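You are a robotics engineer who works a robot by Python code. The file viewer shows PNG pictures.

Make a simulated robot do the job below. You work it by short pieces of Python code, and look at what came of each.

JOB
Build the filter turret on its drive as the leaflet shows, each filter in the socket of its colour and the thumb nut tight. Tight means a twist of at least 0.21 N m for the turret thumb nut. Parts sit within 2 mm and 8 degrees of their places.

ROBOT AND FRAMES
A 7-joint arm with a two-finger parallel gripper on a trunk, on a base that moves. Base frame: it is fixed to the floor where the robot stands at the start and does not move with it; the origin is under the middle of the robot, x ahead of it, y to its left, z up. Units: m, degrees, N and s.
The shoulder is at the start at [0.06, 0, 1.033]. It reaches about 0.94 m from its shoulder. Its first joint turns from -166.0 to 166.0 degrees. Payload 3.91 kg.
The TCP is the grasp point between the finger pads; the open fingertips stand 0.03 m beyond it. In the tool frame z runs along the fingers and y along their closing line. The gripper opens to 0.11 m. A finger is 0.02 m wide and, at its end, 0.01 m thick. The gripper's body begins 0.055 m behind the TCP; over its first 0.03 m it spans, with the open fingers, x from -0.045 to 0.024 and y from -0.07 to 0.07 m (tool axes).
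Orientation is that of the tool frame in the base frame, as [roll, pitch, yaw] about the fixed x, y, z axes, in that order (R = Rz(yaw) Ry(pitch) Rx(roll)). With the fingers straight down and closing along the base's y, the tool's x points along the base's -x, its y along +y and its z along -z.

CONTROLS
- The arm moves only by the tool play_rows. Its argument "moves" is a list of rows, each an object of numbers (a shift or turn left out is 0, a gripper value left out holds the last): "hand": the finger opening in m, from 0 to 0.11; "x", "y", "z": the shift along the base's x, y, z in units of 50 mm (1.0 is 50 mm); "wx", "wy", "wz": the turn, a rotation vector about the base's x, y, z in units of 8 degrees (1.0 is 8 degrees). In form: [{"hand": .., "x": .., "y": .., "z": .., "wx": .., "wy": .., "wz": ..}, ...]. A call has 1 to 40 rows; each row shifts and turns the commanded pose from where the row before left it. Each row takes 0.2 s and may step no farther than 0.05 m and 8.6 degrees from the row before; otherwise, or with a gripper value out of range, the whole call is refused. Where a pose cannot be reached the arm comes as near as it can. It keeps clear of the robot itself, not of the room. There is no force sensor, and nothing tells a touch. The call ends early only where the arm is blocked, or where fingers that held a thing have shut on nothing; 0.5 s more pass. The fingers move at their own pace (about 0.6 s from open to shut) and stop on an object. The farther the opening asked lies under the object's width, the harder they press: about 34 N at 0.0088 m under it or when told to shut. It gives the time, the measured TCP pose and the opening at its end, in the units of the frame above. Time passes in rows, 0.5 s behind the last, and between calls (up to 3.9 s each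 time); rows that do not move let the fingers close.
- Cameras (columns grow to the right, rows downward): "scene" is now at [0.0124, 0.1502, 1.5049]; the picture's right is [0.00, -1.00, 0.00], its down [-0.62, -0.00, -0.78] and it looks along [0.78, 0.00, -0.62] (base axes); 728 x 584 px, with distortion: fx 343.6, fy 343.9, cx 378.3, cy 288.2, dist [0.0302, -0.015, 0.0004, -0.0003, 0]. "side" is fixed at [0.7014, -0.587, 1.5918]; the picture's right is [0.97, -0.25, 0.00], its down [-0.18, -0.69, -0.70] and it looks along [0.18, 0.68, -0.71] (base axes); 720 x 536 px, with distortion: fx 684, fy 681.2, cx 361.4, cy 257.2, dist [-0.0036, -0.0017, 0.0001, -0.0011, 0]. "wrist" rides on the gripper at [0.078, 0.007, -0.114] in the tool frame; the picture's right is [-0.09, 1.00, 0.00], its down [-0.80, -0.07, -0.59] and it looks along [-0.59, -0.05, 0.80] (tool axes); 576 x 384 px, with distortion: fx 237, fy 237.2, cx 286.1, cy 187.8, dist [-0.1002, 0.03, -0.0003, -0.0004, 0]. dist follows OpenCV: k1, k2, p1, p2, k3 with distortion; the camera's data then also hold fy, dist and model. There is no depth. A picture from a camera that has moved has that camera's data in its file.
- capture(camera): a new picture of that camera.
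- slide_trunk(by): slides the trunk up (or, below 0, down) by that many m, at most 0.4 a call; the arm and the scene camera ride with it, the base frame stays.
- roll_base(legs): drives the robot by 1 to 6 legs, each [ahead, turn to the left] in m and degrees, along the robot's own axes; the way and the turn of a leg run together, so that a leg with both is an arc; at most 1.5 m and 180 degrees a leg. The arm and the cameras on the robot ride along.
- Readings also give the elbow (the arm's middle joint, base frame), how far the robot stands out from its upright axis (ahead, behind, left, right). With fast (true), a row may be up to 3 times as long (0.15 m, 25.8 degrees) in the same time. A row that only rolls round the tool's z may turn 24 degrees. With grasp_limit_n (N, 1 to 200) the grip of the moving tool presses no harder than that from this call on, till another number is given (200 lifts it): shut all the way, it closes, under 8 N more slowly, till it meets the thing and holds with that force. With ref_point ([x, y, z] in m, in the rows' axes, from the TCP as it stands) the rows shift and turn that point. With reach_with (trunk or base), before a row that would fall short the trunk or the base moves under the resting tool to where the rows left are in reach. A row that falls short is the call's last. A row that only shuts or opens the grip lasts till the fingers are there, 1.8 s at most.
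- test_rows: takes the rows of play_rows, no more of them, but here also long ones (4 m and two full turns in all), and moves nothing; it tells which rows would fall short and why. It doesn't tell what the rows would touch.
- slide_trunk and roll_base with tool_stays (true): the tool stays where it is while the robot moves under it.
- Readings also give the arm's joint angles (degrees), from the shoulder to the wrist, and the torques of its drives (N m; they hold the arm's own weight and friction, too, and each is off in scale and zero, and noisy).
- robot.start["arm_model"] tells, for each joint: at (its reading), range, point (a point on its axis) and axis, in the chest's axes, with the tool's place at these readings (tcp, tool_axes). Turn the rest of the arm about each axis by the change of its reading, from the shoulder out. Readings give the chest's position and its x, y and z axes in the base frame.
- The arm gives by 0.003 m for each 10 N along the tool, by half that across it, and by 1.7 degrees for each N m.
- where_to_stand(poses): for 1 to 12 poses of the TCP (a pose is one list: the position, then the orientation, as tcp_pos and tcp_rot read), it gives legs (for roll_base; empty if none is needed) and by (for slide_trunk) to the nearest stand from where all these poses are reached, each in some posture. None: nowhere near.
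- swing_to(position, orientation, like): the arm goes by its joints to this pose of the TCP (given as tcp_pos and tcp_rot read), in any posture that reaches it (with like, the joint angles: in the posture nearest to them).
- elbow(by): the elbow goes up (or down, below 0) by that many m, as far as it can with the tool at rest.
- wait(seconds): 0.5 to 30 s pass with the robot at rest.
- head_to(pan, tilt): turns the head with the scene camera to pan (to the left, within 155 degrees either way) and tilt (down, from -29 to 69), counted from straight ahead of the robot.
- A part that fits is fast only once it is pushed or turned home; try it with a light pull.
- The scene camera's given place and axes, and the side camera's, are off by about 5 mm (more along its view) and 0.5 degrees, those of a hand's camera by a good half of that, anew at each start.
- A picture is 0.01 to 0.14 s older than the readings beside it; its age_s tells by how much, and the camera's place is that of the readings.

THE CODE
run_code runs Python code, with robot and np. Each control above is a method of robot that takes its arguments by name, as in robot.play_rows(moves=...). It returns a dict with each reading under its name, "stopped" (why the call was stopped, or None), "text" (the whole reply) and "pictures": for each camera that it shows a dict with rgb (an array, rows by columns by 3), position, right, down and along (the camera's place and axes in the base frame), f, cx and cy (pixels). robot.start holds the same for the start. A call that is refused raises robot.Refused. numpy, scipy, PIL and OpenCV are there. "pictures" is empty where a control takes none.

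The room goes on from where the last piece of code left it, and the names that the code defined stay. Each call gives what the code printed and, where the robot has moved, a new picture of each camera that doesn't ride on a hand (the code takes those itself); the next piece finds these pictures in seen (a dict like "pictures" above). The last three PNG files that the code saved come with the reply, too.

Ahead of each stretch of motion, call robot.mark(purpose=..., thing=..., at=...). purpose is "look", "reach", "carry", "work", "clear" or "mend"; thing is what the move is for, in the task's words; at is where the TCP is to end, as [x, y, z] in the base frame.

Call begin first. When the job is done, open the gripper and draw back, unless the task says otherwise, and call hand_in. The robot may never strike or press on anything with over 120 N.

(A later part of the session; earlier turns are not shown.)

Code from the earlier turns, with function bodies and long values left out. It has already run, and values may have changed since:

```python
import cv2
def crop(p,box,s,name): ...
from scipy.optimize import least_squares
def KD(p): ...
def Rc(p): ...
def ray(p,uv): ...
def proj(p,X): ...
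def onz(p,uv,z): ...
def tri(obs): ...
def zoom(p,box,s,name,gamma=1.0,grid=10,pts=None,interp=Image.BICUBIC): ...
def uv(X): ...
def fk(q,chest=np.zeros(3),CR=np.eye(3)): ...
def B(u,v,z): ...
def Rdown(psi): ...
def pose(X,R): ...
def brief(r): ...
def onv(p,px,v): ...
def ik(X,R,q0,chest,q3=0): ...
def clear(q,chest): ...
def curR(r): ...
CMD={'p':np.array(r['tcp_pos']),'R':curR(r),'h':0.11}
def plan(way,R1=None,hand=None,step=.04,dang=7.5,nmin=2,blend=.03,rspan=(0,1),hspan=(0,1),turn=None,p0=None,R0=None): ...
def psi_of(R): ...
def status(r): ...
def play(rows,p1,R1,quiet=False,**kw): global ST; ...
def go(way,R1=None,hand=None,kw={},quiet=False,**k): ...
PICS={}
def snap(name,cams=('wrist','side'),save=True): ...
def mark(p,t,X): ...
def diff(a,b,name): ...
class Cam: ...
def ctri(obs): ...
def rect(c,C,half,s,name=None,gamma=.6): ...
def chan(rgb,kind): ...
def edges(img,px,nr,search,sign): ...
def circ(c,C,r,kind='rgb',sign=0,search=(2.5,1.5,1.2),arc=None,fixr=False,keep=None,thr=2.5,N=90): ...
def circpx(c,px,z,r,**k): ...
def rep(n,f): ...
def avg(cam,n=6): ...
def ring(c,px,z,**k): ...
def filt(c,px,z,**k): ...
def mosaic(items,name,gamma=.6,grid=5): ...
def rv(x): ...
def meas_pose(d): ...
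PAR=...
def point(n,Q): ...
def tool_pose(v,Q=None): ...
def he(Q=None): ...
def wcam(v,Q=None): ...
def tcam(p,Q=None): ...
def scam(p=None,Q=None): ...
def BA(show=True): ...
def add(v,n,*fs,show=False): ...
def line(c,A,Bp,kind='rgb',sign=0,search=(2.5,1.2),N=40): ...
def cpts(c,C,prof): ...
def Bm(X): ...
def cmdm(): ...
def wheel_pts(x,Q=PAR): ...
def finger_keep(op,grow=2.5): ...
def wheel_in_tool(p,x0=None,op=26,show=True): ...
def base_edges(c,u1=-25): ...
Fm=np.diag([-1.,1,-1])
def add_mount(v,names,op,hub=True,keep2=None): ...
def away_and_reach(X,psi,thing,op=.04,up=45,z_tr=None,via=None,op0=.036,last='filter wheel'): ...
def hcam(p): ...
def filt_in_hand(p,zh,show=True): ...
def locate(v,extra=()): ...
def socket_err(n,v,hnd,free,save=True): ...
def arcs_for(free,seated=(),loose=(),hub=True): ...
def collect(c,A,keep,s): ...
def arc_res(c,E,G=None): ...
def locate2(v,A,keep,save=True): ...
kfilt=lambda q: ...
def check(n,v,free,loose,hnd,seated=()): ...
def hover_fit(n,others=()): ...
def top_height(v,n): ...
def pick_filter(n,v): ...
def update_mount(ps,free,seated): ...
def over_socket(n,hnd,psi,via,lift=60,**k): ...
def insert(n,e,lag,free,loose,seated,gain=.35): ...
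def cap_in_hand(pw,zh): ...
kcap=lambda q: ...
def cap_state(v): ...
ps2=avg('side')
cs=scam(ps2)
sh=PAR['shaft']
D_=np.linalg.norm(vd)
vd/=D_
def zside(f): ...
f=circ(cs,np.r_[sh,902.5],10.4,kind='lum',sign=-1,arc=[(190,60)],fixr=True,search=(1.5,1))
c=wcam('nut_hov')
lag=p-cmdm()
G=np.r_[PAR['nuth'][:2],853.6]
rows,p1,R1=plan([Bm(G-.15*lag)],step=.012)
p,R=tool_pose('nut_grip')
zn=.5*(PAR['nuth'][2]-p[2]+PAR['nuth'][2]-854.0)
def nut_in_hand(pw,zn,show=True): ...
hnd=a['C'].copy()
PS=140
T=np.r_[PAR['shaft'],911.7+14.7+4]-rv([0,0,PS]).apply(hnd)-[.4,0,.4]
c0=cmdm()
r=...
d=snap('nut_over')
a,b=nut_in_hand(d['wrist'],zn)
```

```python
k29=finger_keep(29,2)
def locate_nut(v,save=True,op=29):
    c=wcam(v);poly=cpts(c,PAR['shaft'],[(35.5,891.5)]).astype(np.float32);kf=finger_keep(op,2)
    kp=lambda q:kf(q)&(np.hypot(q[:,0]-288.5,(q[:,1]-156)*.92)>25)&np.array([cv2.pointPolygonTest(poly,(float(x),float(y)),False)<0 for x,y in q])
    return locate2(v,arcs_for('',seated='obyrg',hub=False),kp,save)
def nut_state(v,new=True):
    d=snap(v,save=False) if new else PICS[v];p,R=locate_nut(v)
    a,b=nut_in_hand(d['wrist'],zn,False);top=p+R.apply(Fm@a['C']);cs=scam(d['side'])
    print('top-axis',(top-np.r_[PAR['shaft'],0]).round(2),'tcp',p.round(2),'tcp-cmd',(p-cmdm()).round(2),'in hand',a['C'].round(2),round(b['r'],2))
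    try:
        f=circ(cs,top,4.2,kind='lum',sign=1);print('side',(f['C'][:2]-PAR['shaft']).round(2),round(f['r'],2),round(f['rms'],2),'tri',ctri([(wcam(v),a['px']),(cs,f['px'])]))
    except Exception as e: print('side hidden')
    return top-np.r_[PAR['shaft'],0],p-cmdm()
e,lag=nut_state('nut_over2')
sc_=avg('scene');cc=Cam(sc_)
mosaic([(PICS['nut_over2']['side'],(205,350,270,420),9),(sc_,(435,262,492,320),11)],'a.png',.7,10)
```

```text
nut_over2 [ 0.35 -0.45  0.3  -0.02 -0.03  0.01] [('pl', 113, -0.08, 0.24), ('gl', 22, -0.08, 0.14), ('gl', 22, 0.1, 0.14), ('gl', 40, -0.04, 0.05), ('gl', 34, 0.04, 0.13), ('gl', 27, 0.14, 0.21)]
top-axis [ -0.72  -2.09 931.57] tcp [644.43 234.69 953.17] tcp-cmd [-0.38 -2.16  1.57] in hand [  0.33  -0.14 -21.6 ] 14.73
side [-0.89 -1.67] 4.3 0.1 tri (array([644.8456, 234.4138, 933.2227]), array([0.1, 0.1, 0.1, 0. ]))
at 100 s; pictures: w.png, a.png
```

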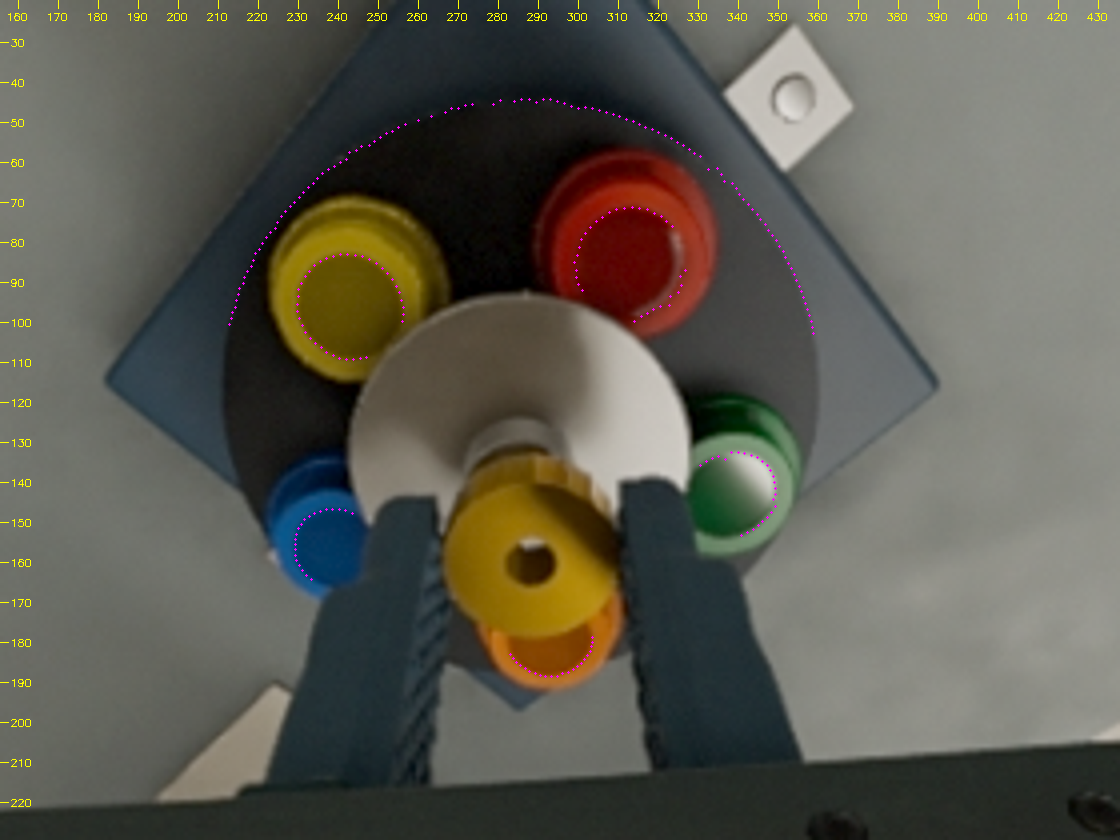

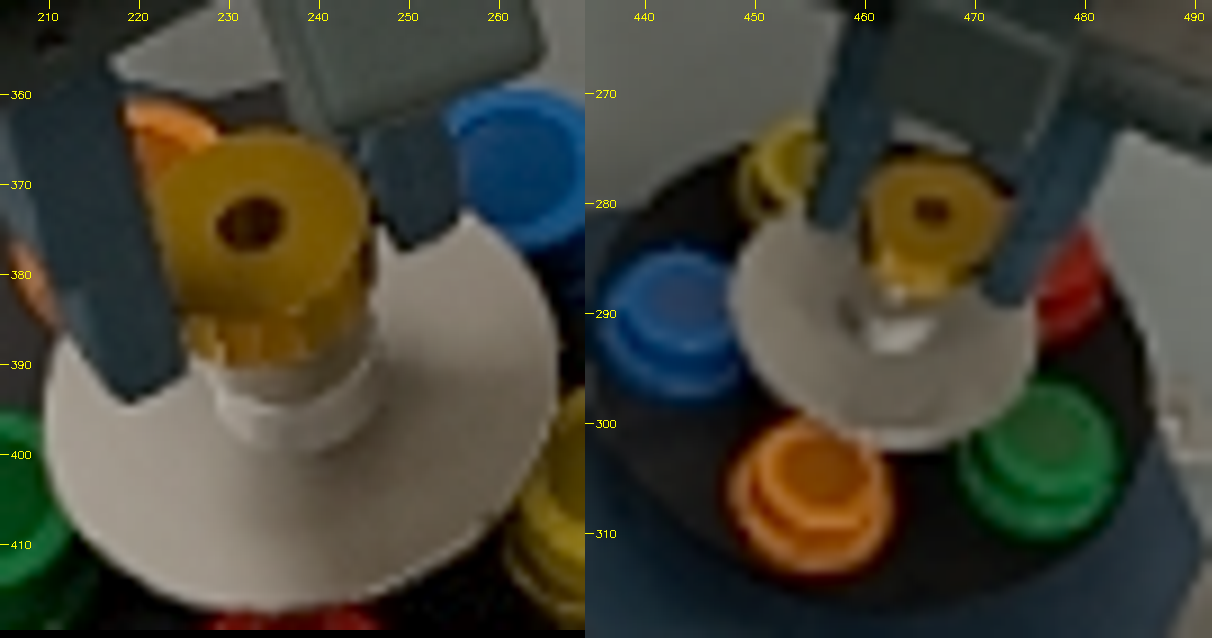

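```python
def scene_cam(sc_,show=True):
    cc=Cam(sc_);Xd=np.r_[PAR['shaft'],892.2];d0=np.array([461.6,290.3])-cc.proj(Xd)[0]
    ob=[(Xd,np.array([461.6,290.3]))]
    for it in range(3):
        s=least_squares(lambda x:np.r_[np.concatenate([Cam(sc_,cc.o+x[:3],rv(x[3:]).as_matrix()@cc.R).proj(X)[0]-px for X,px in ob])/.15,x/[6,6,6,.5,.5,.5]],np.zeros(6));x=s.x
        c2=Cam(sc_,cc.o+x[:3],rv(x[3:]).as_matrix()@cc.R)
        if it==2: break
        ob=[(Xd,circ(c2,Xd,33.7,kind='lum',sign=-1,arc=[(180,120)],search=(1.2,1))['px'])]
        for n in 'obg':
            X=PAR['seat_'+n];f=circ(c2,X,13.9,search=(1,.8));ob.append((X,f['px']))
    if show: print('scene',x.round(2),(s.fun[:-6]*.15).round(2))
    return c2
c2=scene_cam(sc_);f=circpx(c2,(466.1,280.6),931,4.2,kind='lum',sign=1,search=(1,.8));rep('hole',f)
v='nut_over2';a,b=nut_in_hand(PICS[v]['wrist'],zn,False);cs=scam(PICS[v]['side']);g_=circpx(cs,(232.3,374.5),931,4.2,kind='lum',sign=1)
print(ctri([(wcam(v),a['px']),(c2,f['px'])]),ctri([(cs,g_['px']),(c2,f['px'])]),PAR['shaft'])
top=ctri([(cs,g_['px']),(c2,f['px'])])[0]
f2=circ(cs,top-[0,0,11.5],14.7,kind='sat',sign=-1,arc=[(190,55)],fixr=True);print('knurl bottom',f2['C'][2]+((f2['C']-top)[:2]@vd)*(cs.o[2]-f2['C'][2])/D_)
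```

```text
scene [ 5.16 -7.68 -8.78 -0.42 -0.02 -0.12] [ 0.15 -0.05  0.03  0.02  0.1   0.11 -0.27 -0.08]
hole [645.01 235.27 931.  ] r 3.82 rms 0.13 n 90 [466.07 280.77]
(array([644.4521, 235.2977, 931.5655]), array([-0.5,  0.1,  0.1,  0.1])) (array([644.3313, 235.4983, 931.7989]), array([ 0.2, -0.1,  0.1,  0.1])) [644.9921 237.1463]
knurl bottom 920.8050228190982
at 100 s; pictures: none, as the robot has not moved
```

```python
r=go([CMD['p']+Bm([.5,1.3,-1.5]),CMD['p']+Bm([.5,1.3,-3.3])],step=.003,blend=0)
e,lag=nut_state('nut_tip')
```

```text
t 100.5 stop None tcp [0.6457 0.2384 0.951 ] err mm [0.4 0.3 2.7] rot err [ 0.06  0.08 -0.3 ] open 0.0289
   q [44.3, 32.5, 21.2, 126.0, -26.4, 25.7, -141.0] tau [0.21, -15.61, 1.44, -3.77, -0.01, -0.07, 0.01] elbow [0.464 0.257 1.458] chest z 1.1536
nut_tip [ 0.25 -0.52  0.57 -0.04 -0.05  0.03] [('pl', 112, -0.05, 0.23), ('gl', 26, -0.03, 0.1), ('gl', 20, 0.04, 0.04), ('gl', 41, -0.08, 0.08), ('gl', 36, -0.1, 0.1), ('gl', 28, 0.16, 0.22)]
top-axis [  1.13  -0.12 928.53] tcp [646.32 236.72 950.13] tcp-cmd [ 1.01 -1.43  1.83] in hand [  0.34  -0.1  -21.6 ] 14.73
side [ 1.06 -0.22] 4.29 0.07 tri (array([645.8649, 237.2582, 927.9754]), array([0., 0., 0., 0.]))
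at 101 s; pictures: scene, side, w.png
```

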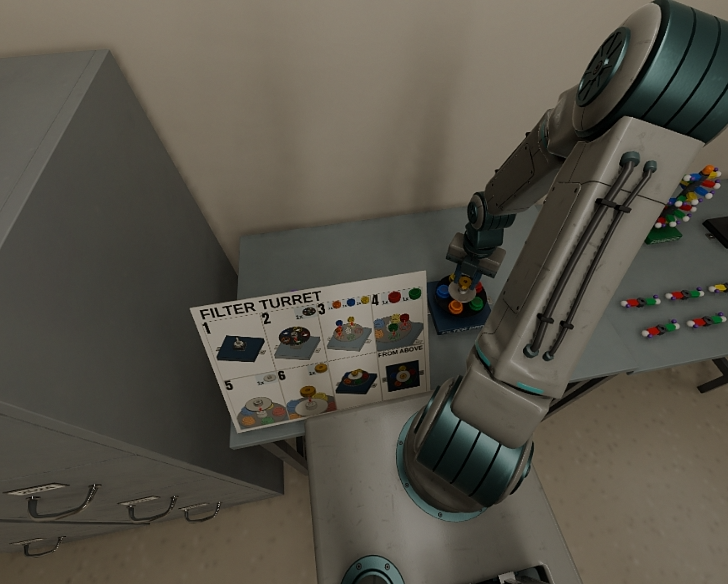

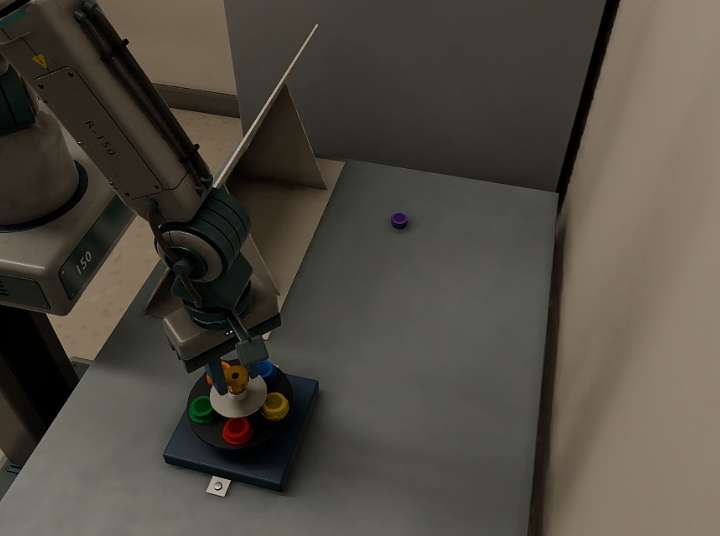

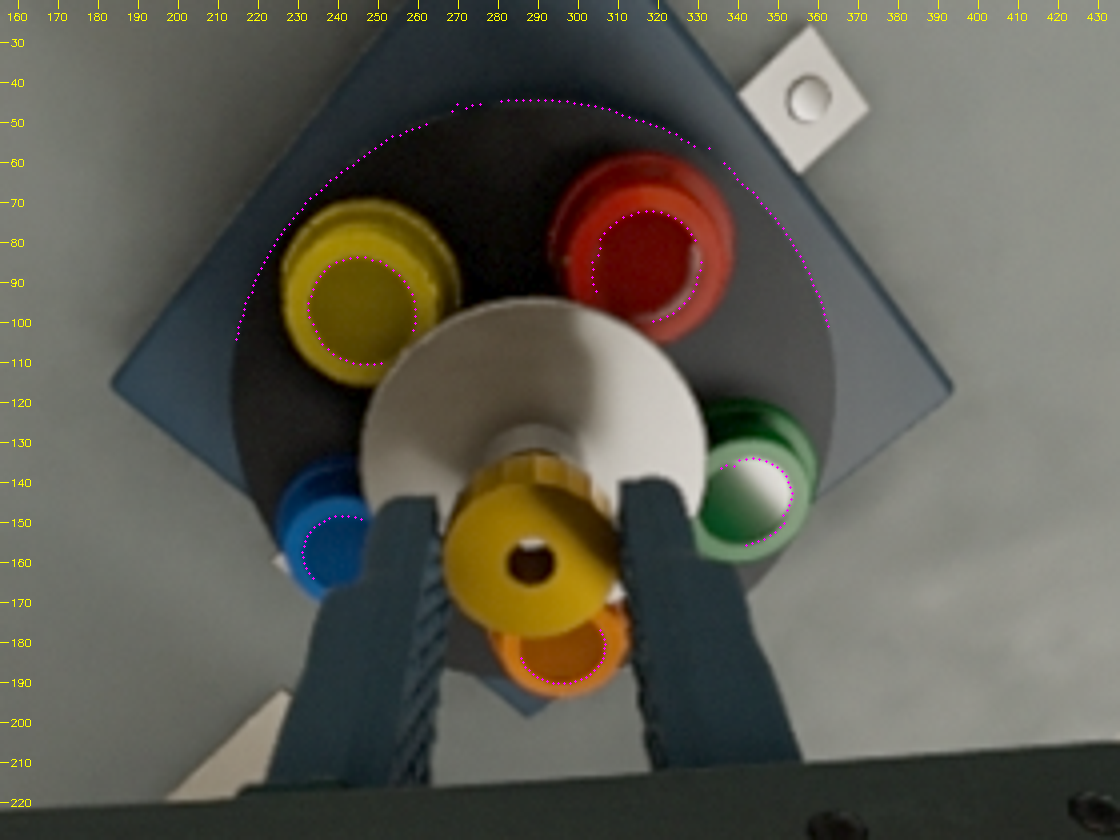

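```python
r=go([CMD['p']+Bm([-.9,0,-1.2]),CMD['p']+Bm([-.9,0,-6])],step=.0025,blend=0)
e,lag=nut_state('nut_on')
```

```text
t 101.5 stop None tcp [0.6441 0.2384 0.9442] err mm [-0.3  0.2  1.9] rot err [ 0.  -0.  -0.1] open 0.0289
   q [43.7, 33.1, 20.6, 126.2, -27.0, 24.9, -140.5] tau [-0.18, -14.05, 2.86, -3.09, 0.17, -0.21, -0.07] elbow [0.469 0.255 1.453] chest z 1.1537
nut_on [ 0.31 -0.04  1.29 -0.01  0.01 -0.1 ] [('pl', 107, -0.03, 0.24), ('gl', 29, -0.06, 0.06), ('gl', 21, -0.02, 0.05), ('gl', 41, -0.13, 0.13), ('gl', 40, 0.07, 0.14), ('gl', 29, 0.1, 0.3)]
top-axis [  0.26  -0.09 923.65] tcp [645.17 237.04 945.24] tcp-cmd [ 0.76 -1.11  2.95] in hand [ -0.05  -0.06 -21.6 ] 14.66
side [ 0.18 -0.13] 4.22 0.1 tri (array([645.0806, 237.2007, 923.319 ]), array([0., 0., 0., 0.]))
at 102 s; pictures: scene, side, w.png
```

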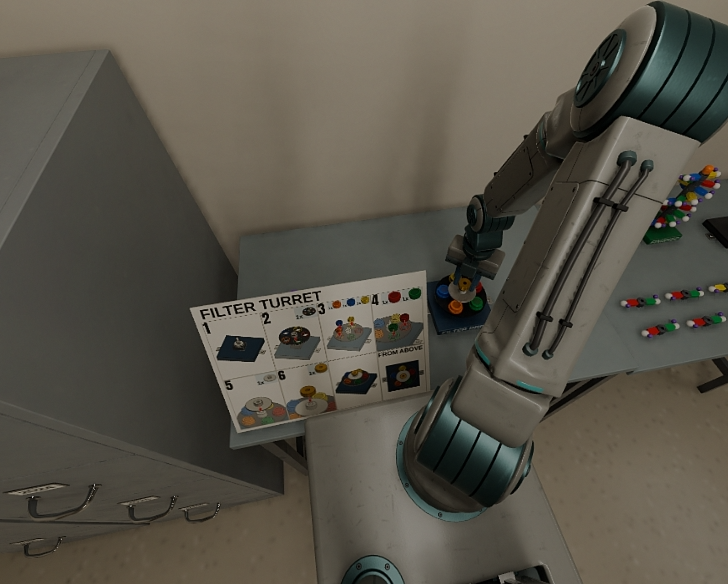

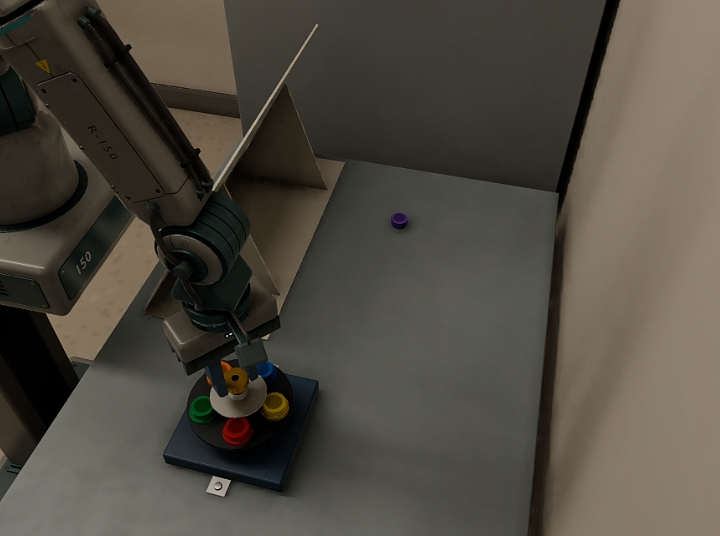

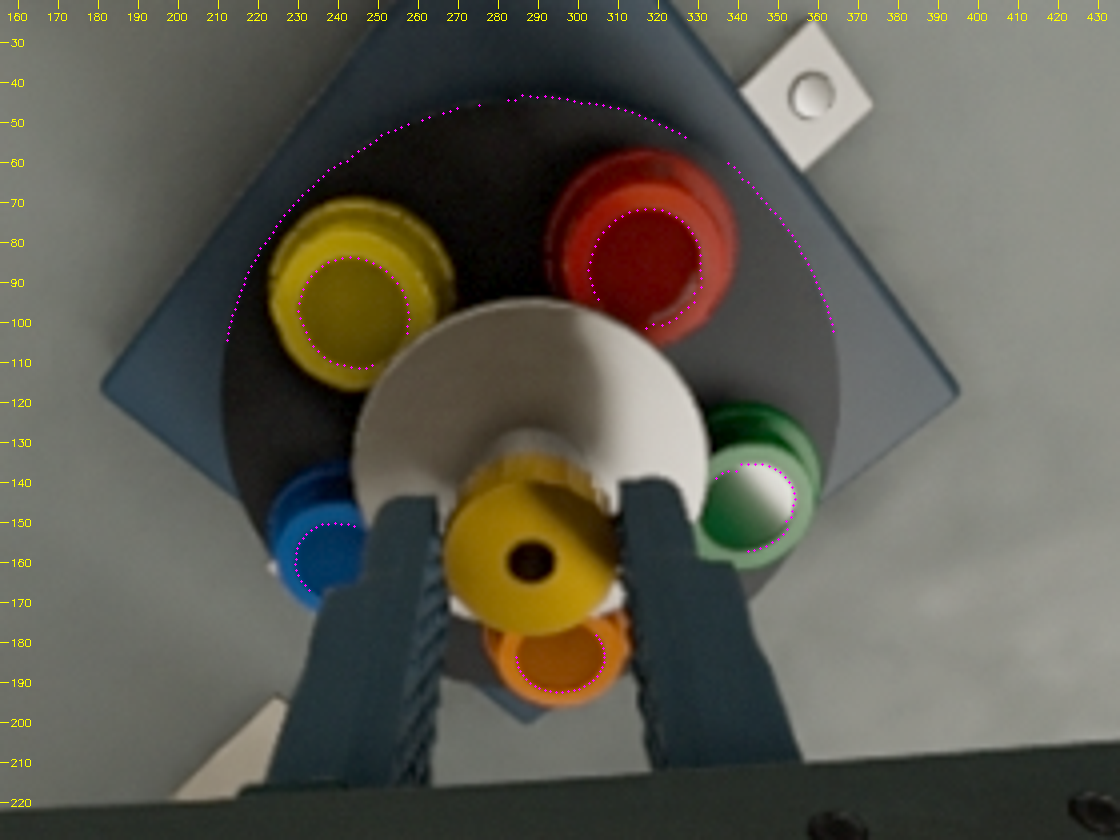

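```python
def cur_psi(): return PSI
def turn(deg,dz=0,dxy=(0,0),dang=8.4,pre=[],post=[],**kw):
    global PSI
    rows,p1,R1=plan([CMD['p']+Bm([dxy[0],dxy[1],dz])],turn=deg,dang=dang);PSI+=deg
    return play(pre+rows+post,p1,R1,**kw)
PSI=140
mark('work','thumb nut',CMD['p']+Bm([0,0,-2]))
r=turn(-140,-1.3)
e,lag=nut_state('nut_t1')
```

```text
t 105.6 stop None tcp [0.6444 0.2383 0.9437] err mm [-0.   0.1  2.7] rot err [-0.1 -0.   0.2] open 0.0289
   q [14.7, 32.1, -13.3, 126.2, 17.8, 23.2, -41.9] tau [-0.14, -12.68, 0.48, -2.44, 0.37, 0.11, 0.03] elbow [0.51  0.345 1.455] chest z 1.1529
nut_t1 [-0.24  0.21  0.87 -0.06 -0.05  0.02] [('pl', 119, 0.06, 0.2), ('gl', 42, -0.14, 0.14), ('gl', 28, -0.03, 0.13), ('gl', 29, -0.2, 0.2), ('gl', 23, 0.03, 0.13), ('gl', 40, -0.11, 0.11)]
top-axis [ -0.1    0.05 922.71] tcp [644.89 237.32 944.31] tcp-cmd [ 0.47 -0.83  3.31] in hand [ -0.03  -0.05 -21.6 ] 14.58
side [0.17 0.27] 4.11 0.22 tri (array([645.0579, 237.3151, 922.6225]), array([ 0.2,  0.1, -0.1,  0.1]))
at 106 s; pictures: scene, side, w.png
```

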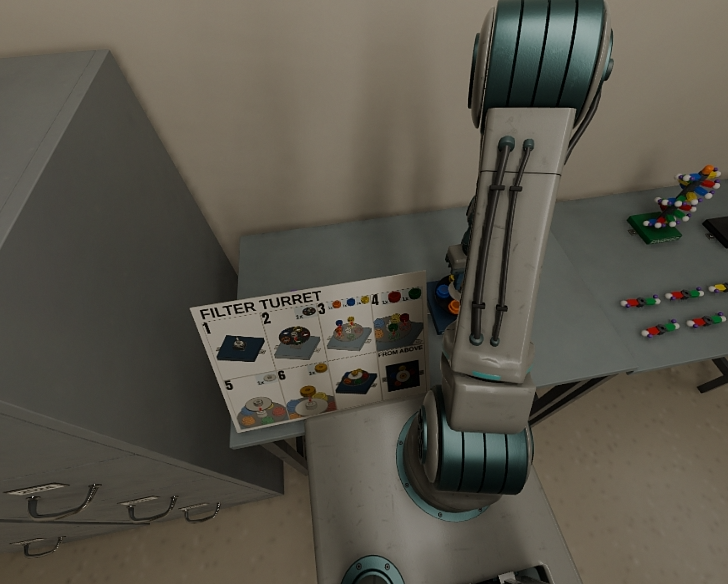

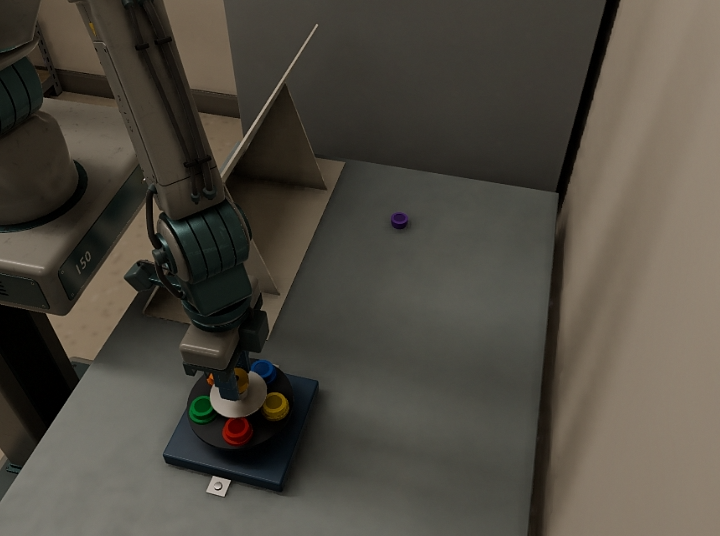

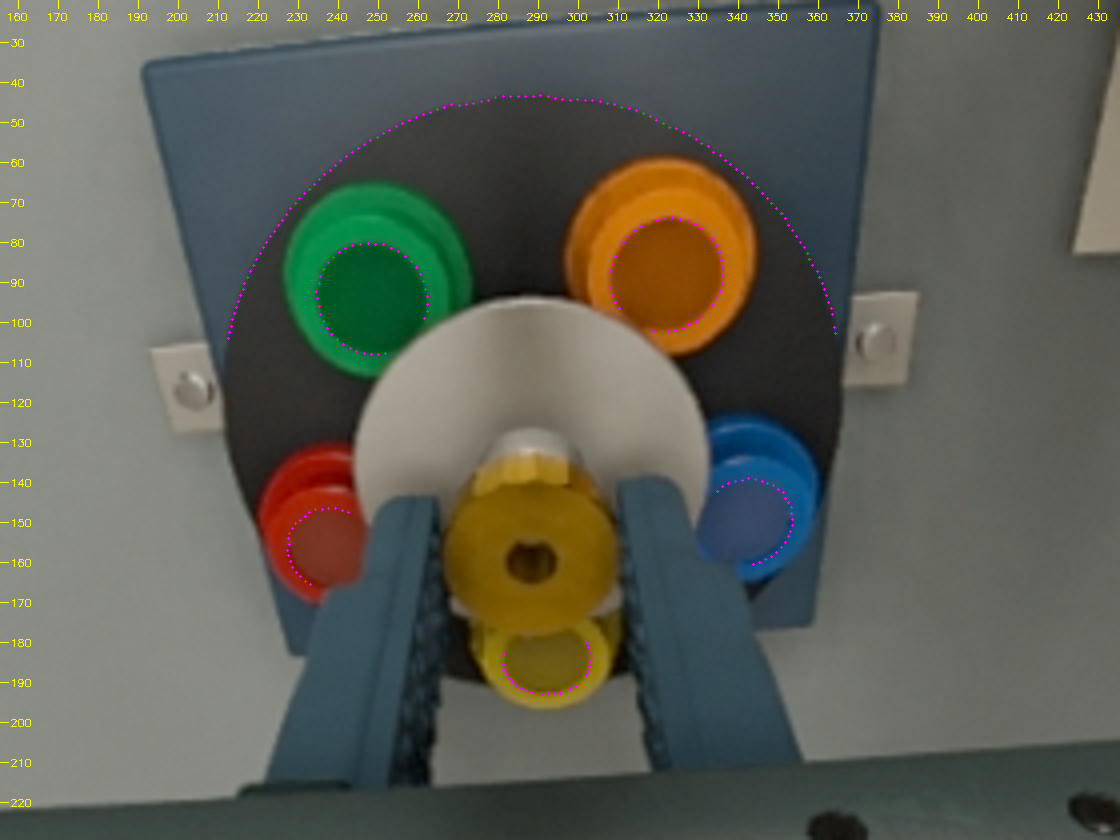

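```python
print(robot.test_rows(moves=[{'wz':-1.25}]*26)['text'])
r=turn(-220,-.7)
e,lag=nut_state('nut_t2')
```

```text
every row is in reach
t 111.6 stop None tcp [0.6443 0.2369 0.9446] err mm [-0.1 -1.3  4.3] rot err [-0.01  0.14  0.1 ] open 0.0289
   q [-21.7, 51.0, -59.6, 126.1, 67.2, 46.5, 136.7] tau [-0.26, -13.67, -4.73, -2.15, 0.26, 0.01, -0.02] elbow [0.581 0.496 1.377] chest z 1.1531
nut_t2 [ 0.22 -0.13  0.77 -0.02 -0.02  0.08] [('pl', 111, -0.03, 0.31), ('gl', 30, -0.02, 0.06), ('gl', 21, 0.08, 0.08), ('gl', 41, -0.05, 0.08), ('gl', 39, -0.05, 0.12), ('gl', 28, 0.17, 0.27)]
top-axis [  0.17  -0.1  922.38] tcp [645.17 237.01 943.98] tcp-cmd [ 0.76 -1.14  3.68] in hand [  0.01  -0.05 -21.6 ] 14.52
side [ 0.21 -0.29] 4.2 0.12 tri (array([644.8753, 237.3462, 921.6129]), array([-0., -0., -0., -0.]))
at 112 s; pictures: scene, side, w.png
```

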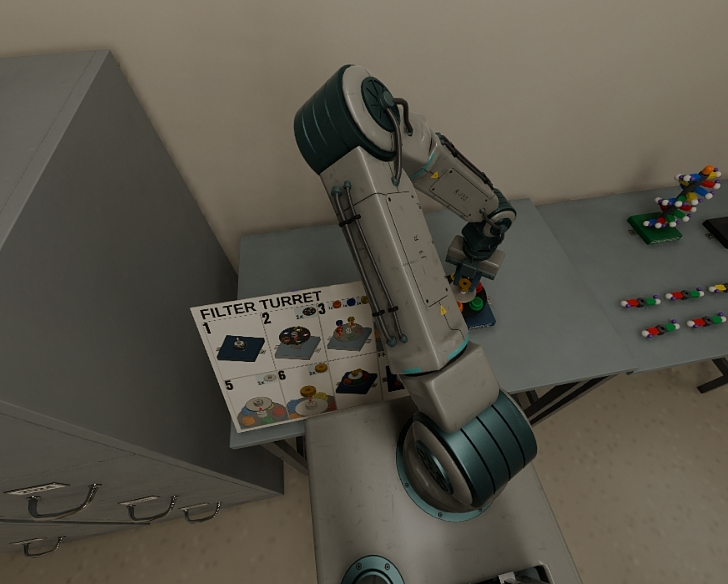

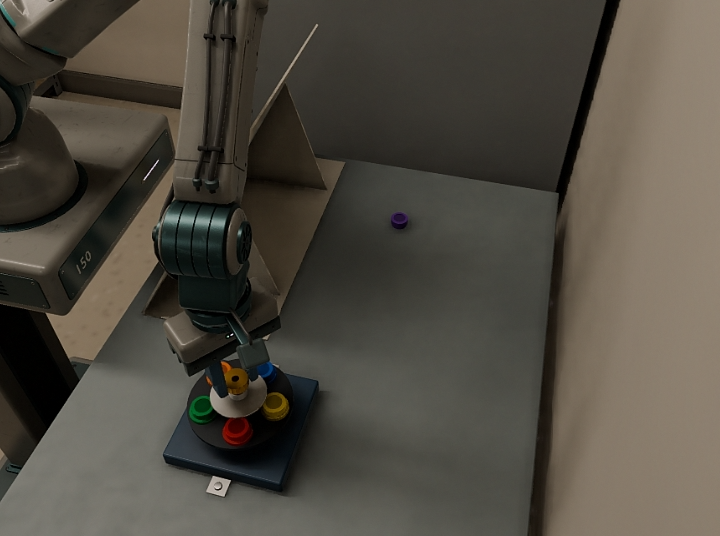

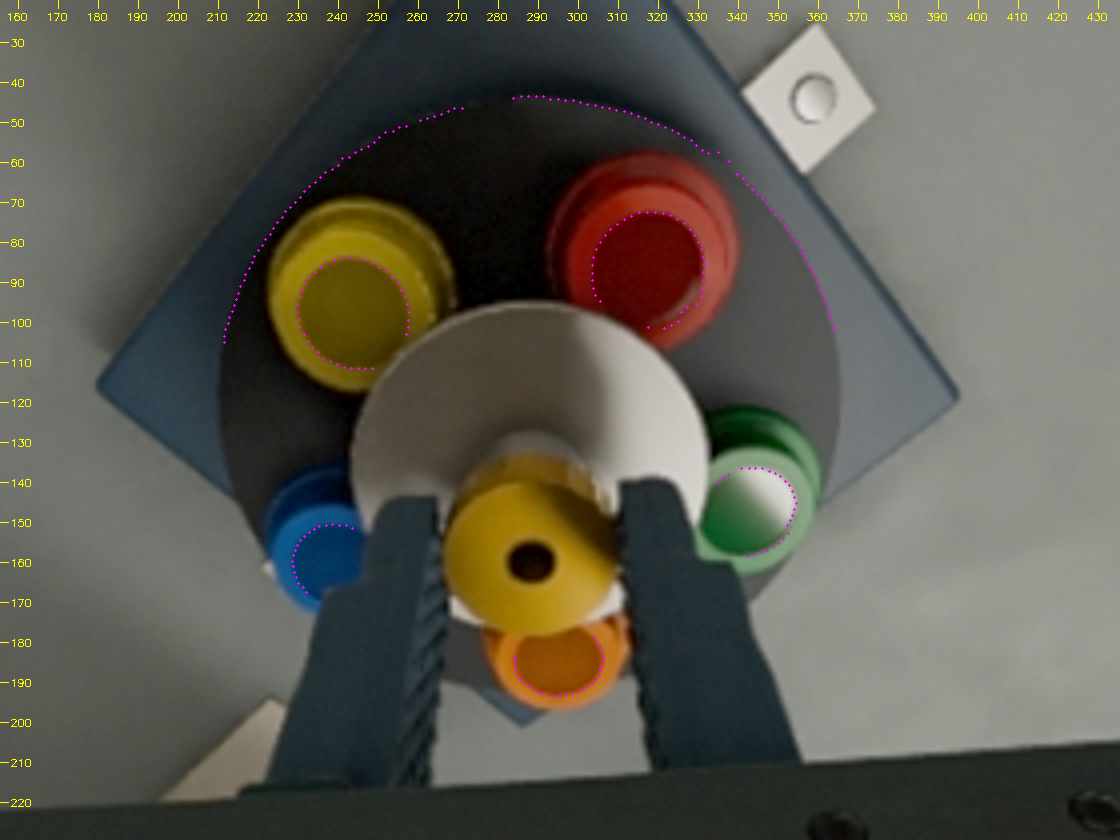

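```python
def roll_rows(deg,dang):
    n=int(np.ceil(abs(deg)/dang+1));w_=np.ones(n);w_[0]=w_[-1]=.5;w_*=deg/w_.sum()
    ax=-CMD['R'].as_matrix()[:,2]
    return [dict(wx=float(ax[0]*a/8),wy=float(ax[1]*a/8),wz=float(ax[2]*a/8)) for a in w_]
def roll(deg,dang,pre=[],post=[],dz=0,**kw):
    global PSI
    rows=pre+roll_rows(deg,dang)+post;t=robot.test_rows(moves=rows)['text'];assert 'every row' in t,t
    r=play(rows,CMD['p']+[0,0,dz/1000],rv([0,0,deg])*CMD['R'],**kw);PSI+=deg;return r
r=roll(175-PSI,22,pre=[{'hand':.046}])
d=snap('nut_back');p,R=locate_nut('nut_back',op=46);print(p,p-cmdm())
c=wcam('nut_back');cs=scam(d['side']);f=circ(c,np.r_[PAR['shaft'],922.4],4.2,kind='lum',sign=1);rep('hole',f)
```

```text
t 116.3 stop None tcp [0.6462 0.2395 0.9413] err mm [1.8 1.4 1. ] rot err [-0.18  0.22  0.2 ] open 0.0458
   q [53.5, 36.5, 32.7, 126.1, -42.7, 28.8, -161.6] tau [0.36, -15.83, 2.27, -3.15, 0.11, -0.08, 0.02] elbow [0.452 0.223 1.442] chest z 1.1539
nut_back [ 0.24 -0.61  0.96 -0.03 -0.01  0.02] [('pl', 109, -0.11, 0.42), ('gl', 24, -0.06, 0.12), ('gl', 35, -0.05, 0.09), ('gl', 41, -0.11, 0.11), ('gl', 37, 0.02, 0.06), ('gl', 11, -0.33, 0.33)]
[646.5048 238.3962 941.6703] [2.0914 0.2445 1.3727]
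hole [645.2  237.19 922.4 ] r 4.13 rms 0.05 n 90 [290.5  163.29]
at 116 s; pictures: scene, side, w.png
```

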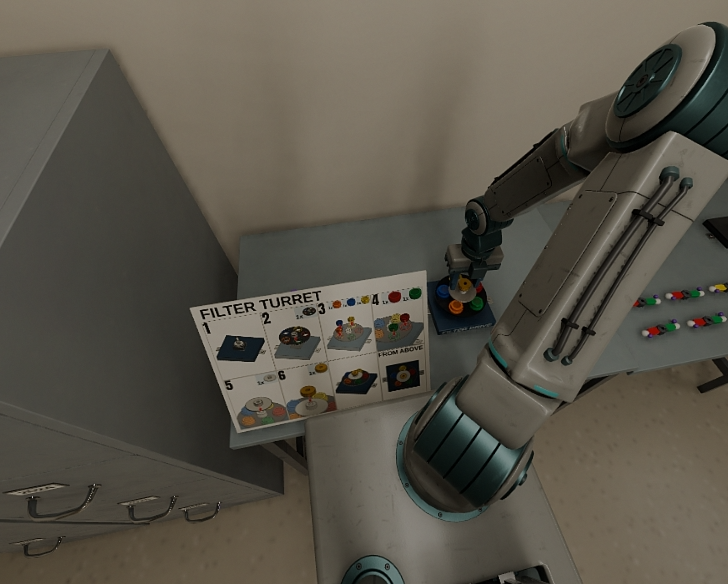

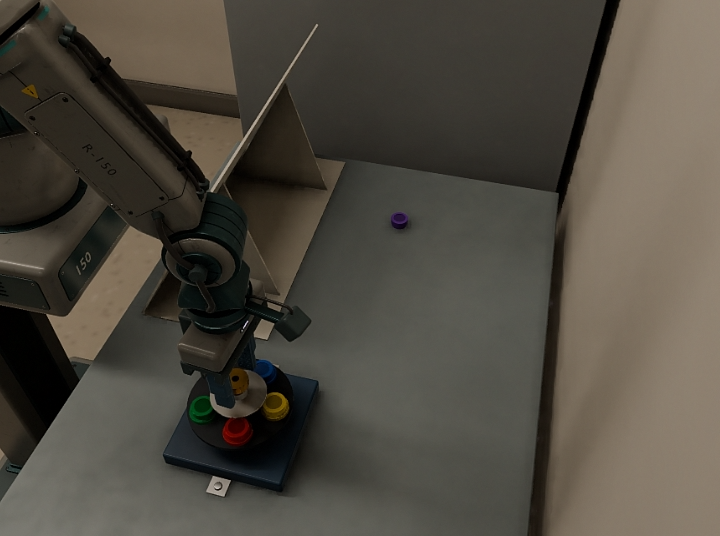

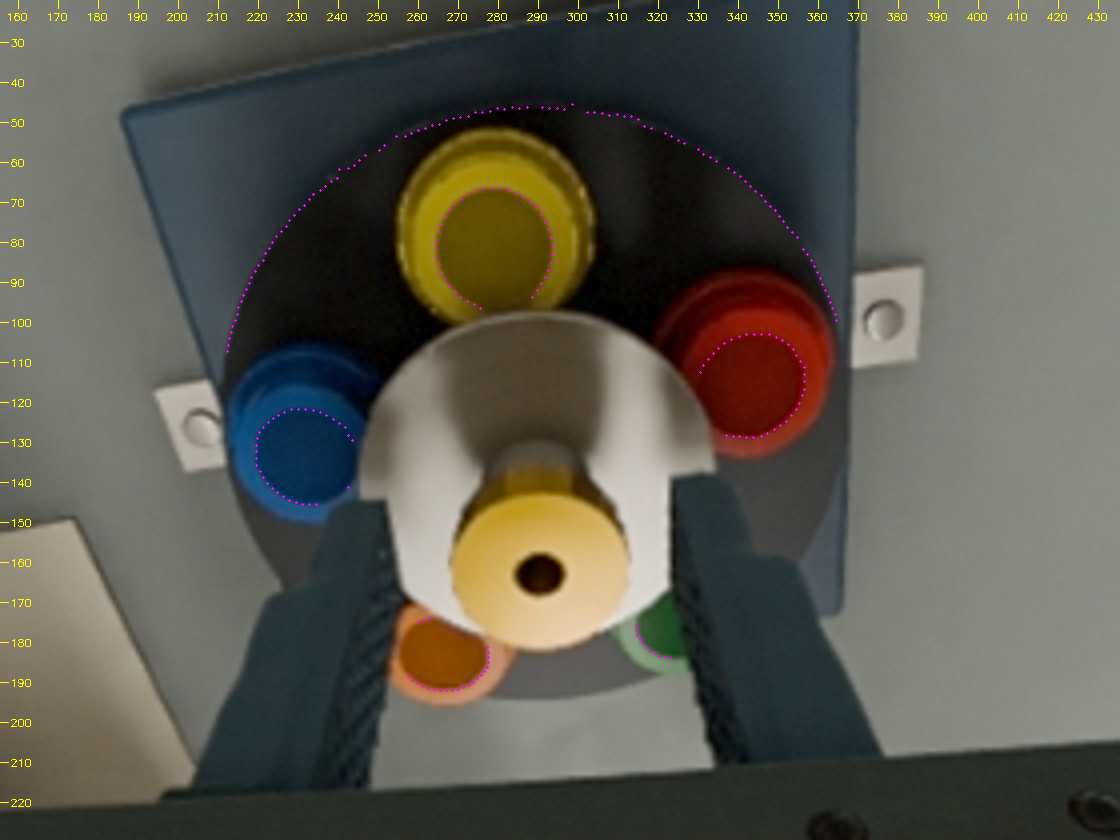

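```python
def shift_row(dmm,**k):
    d_=Bm(dmm)/.05;CMD['p']=CMD['p']+Bm(dmm);return dict(x=float(d_[0]),y=float(d_[1]),z=float(d_[2]),**k)
def nut_height(v):
    d=PICS[v];cs=scam(d['side']);f=circ(cs,np.r_[PAR['shaft'],920],4.2,kind='lum',sign=1,search=(2.5,1.5,1.2));return zside(f)
print([round(nut_height(v),2) for v in ('nut_on','nut_t1','nut_t2','nut_back')])
r=roll(-410,15,pre=[shift_row([-.9,-.7,0],hand=.036),{'hand':0.0}],grasp_limit_n=12)
zn=-19.5;e,lag=nut_state('nut_t3');print(nut_height('nut_t3'))
```

```text
[np.float64(923.37), np.float64(922.89), np.float64(921.89), np.float64(921.86)]
t 124.5 stop None tcp [0.6444 0.2378 0.9402] err mm [ 0.9  0.4 -0.1] rot err [-0.14  0.02  0.2 ] open 0.0287
   q [-20.3, 49.5, -57.4, 126.3, 66.2, 44.3, 152.2] tau [-0.3, -17.75, -7.01, -3.66, 0.12, 0.12, -0.01] elbow [0.58  0.486 1.385] chest z 1.1544
nut_t3 [ 0.17  0.59  1.51 -0.02 -0.02 -0.07] [('pl', 106, -0.1, 0.24), ('gl', 16, -0.05, 0.05), ('gl', 40, -0.0, 0.13), ('gl', 40, -0.05, 0.1), ('gl', 39, -0.08, 0.15)]
top-axis [  0.43  -0.49 921.67] tcp [645.1  237.23 941.17] tcp-cmd [ 1.58 -0.22  0.87] in hand [ -0.6    0.01 -19.5 ] 14.42
side [ 0.43 -0.78] 4.17 0.09 tri (array([644.8495, 237.4499, 919.9767]), array([ 0.1, -0. ,  0.1, -0. ]))
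920.4365467721736
at 125 s; pictures: scene, side, w.png
```

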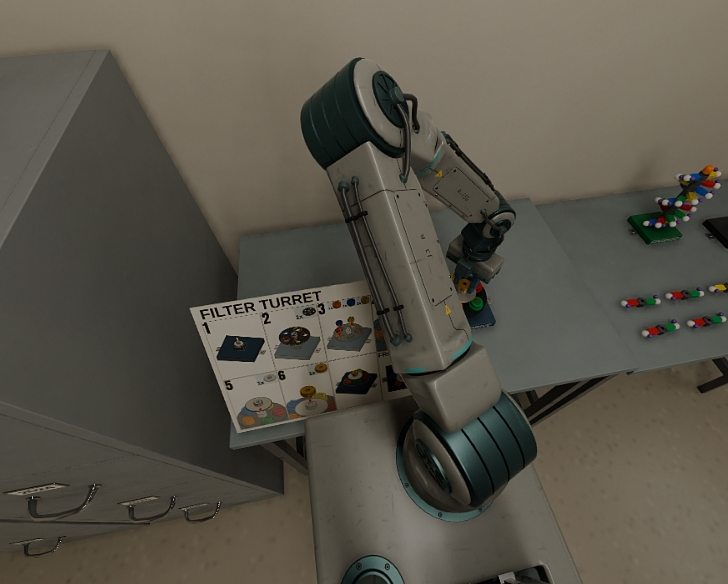

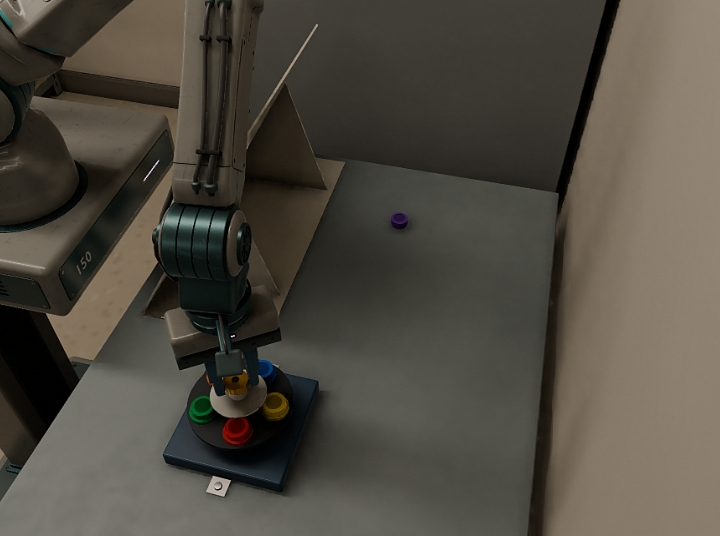

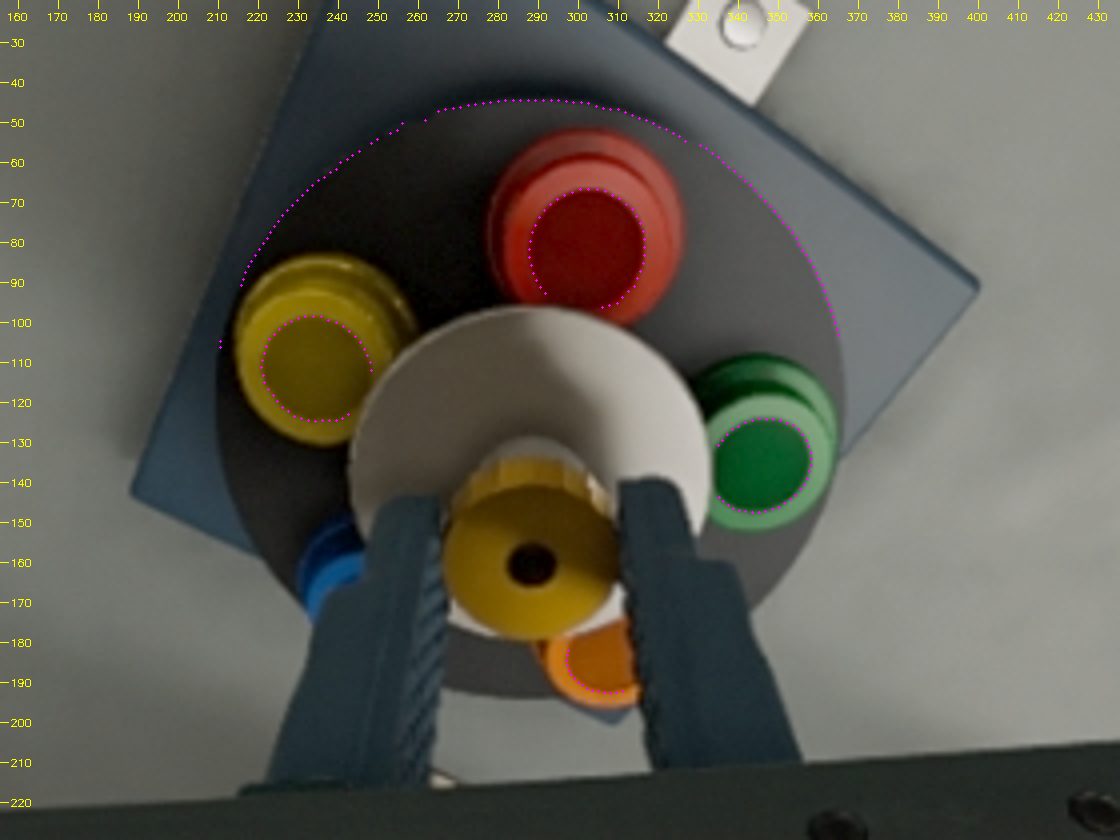

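```python
def stroke(v,deg,dz):
    roll(175-PSI,22,pre=[shift_row([0,0,dz],hand=.046),{},{}],quiet=True)
    r=roll(deg,15,pre=[{'hand':0.0},shift_row([0,0,-.7])])
    e,lag=nut_state(v);print('nut top',nut_height(v));return r
zn=-20.3;r=stroke('nut_t4',-405,-1.0)
```

```text
t 138.3 stop None tcp [0.6446 0.2376 0.9387] err mm [1.1 0.2 0.1] rot err [ 0.06 -0.08  0.1 ] open 0.0295
   q [-19.7, 49.1, -56.6, 126.4, 66.2, 43.7, 147.1] tau [-0.46, -17.76, -6.82, -3.65, 0.13, 0.06, -0.01] elbow [0.575 0.485 1.384] chest z 1.1544
nut_t4 [-0.08  0.07  1.35 -0.   -0.02 -0.04] [('pl', 112, -0.01, 0.25), ('gl', 19, -0.01, 0.08), ('gl', 41, -0.05, 0.08), ('gl', 40, -0.1, 0.11), ('gl', 34, -0.07, 0.14)]
top-axis [  0.11  -0.04 919.36] tcp [644.89 237.23 939.66] tcp-cmd [ 1.38 -0.23  1.06] in hand [ -0.2   -0.05 -20.3 ] 14.51
side [ 0.01 -0.07] 4.21 0.1 tri (array([645.0149, 237.1501, 919.2473]), array([0.1, 0. , 0. , 0. ]))
nut top 919.2669441447588
at 138 s; pictures: scene, side, w.png
```

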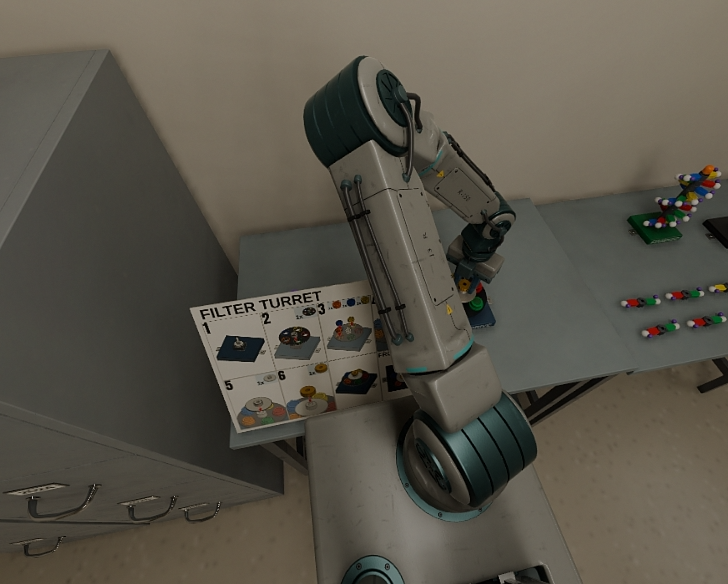

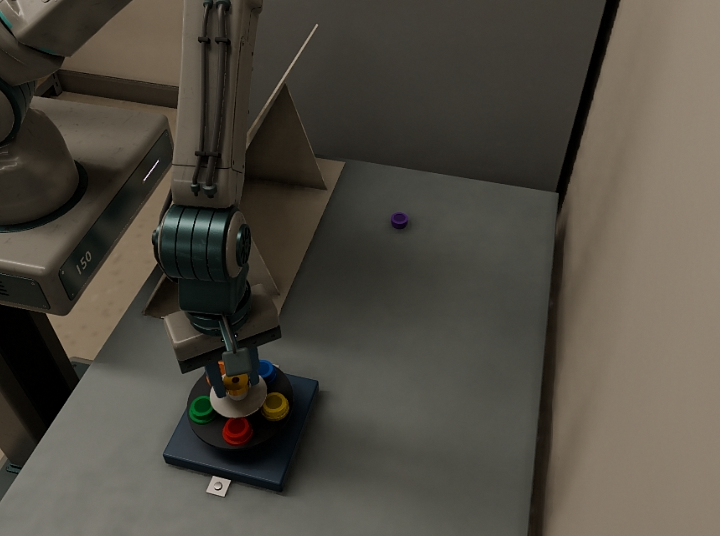

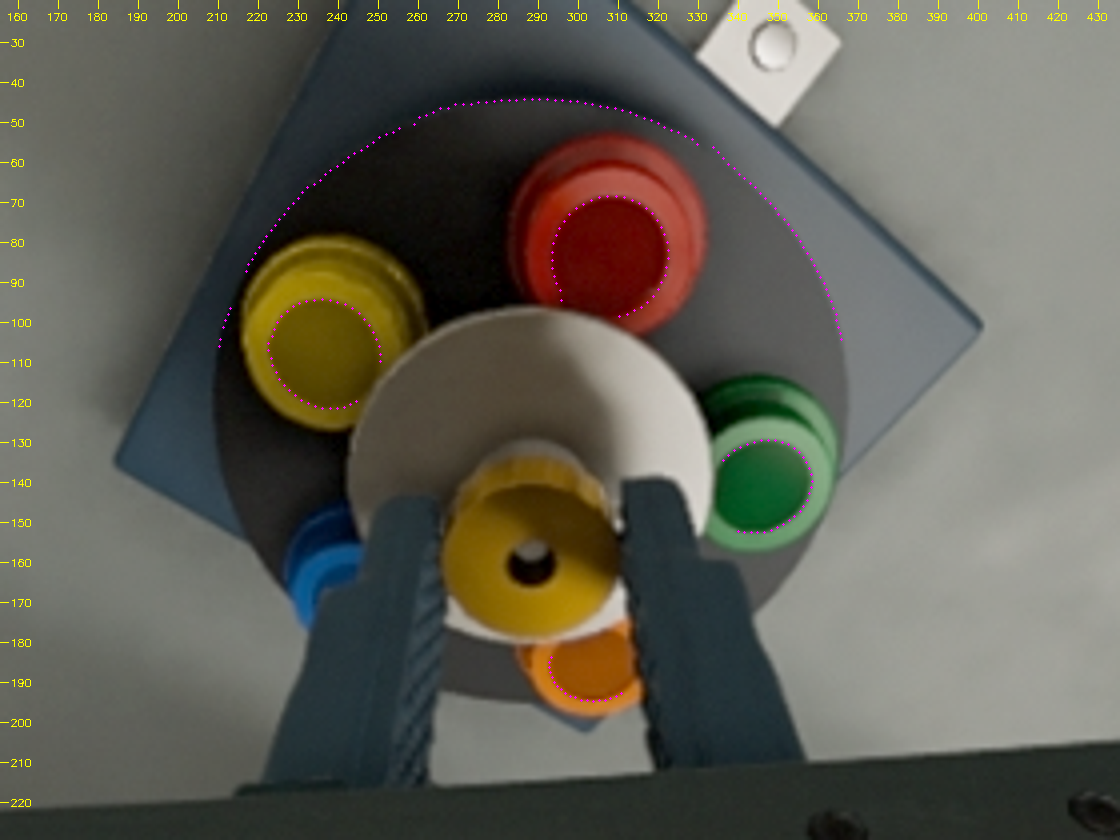

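```python
roll(175-PSI,22,pre=[shift_row([0,0,-.7],hand=.046),{},{}],quiet=True)
pre=[{'hand':0.0},shift_row([0,0,-.7])]
for deg in (-135,-90,-90,-90):
    r=roll(deg,13,pre=pre);pre=[]
    if abs(r['joint torques'][6]+.03)>.1: break
e,lag=nut_state('nut_t5');print(PSI)
try: print('nut top',nut_height('nut_t5'))
except Exception as ex: print(ex)
```

```text
t 148.0 stop None tcp [0.6462 0.2387 0.939 ] err mm [2.7 1.3 1.8] rot err [-0.14  0.01 -0.1 ] open 0.0286
   q [29.3, 32.2, 3.6, 126.2, -5.2, 21.8, -60.4] tau [0.27, -15.59, -0.18, -2.22, 0.07, 0.55, 0.03] elbow [0.493 0.301 1.457] chest z 1.1523
t 150.0 stop None tcp [0.6449 0.2381 0.9385] err mm [1.4 0.7 1.3] rot err [-0.38 -0.32 -0.3 ] open 0.0286
   q [11.4, 33.2, -17.3, 126.5, 24.6, 22.9, 2.4] tau [-0.49, -15.95, -1.22, -2.55, 0.14, 0.78, -0.05] elbow [0.515 0.354 1.45 ] chest z 1.1523
t 151.9 stop None tcp [0.6432 0.2375 0.94  ] err mm [-0.3  0.1  2.8] rot err [-0.09 -0.21  0.3 ] open 0.0291
   q [-6.9, 39.0, -39.4, 126.4, 50.2, 31.3, 69.3] tau [1.15, -15.16, -3.35, -1.52, 0.04, 0.41, 0.18] elbow [0.549 0.419 1.431] chest z 1.1527
nut_t5 [ 0.74  0.23  0.6  -0.02  0.    0.07] [('pl', 113, 0.07, 0.19), ('gl', 27, -0.07, 0.07), ('gl', 41, -0.14, 0.15), ('gl', 40, -0.07, 0.08), ('gl', 22, -0.05, 0.08), ('gl', 33, -0.03, 0.08)]
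top-axis [  0.79   0.72 919.71] tcp [645.11 237.44 940.01] tcp-cmd [ 1.6  -0.01  2.81] in hand [ -0.75   0.03 -20.3 ] 14.33
side [-1.66  4.16] 6.28 0.16 tri (array([645.8976, 238.9053, 922.9524]), array([-1.2,  1.6,  1. ,  0.5]))
-140
nut top 925.9799893105845
at 152 s; pictures: scene, side, w.png
```

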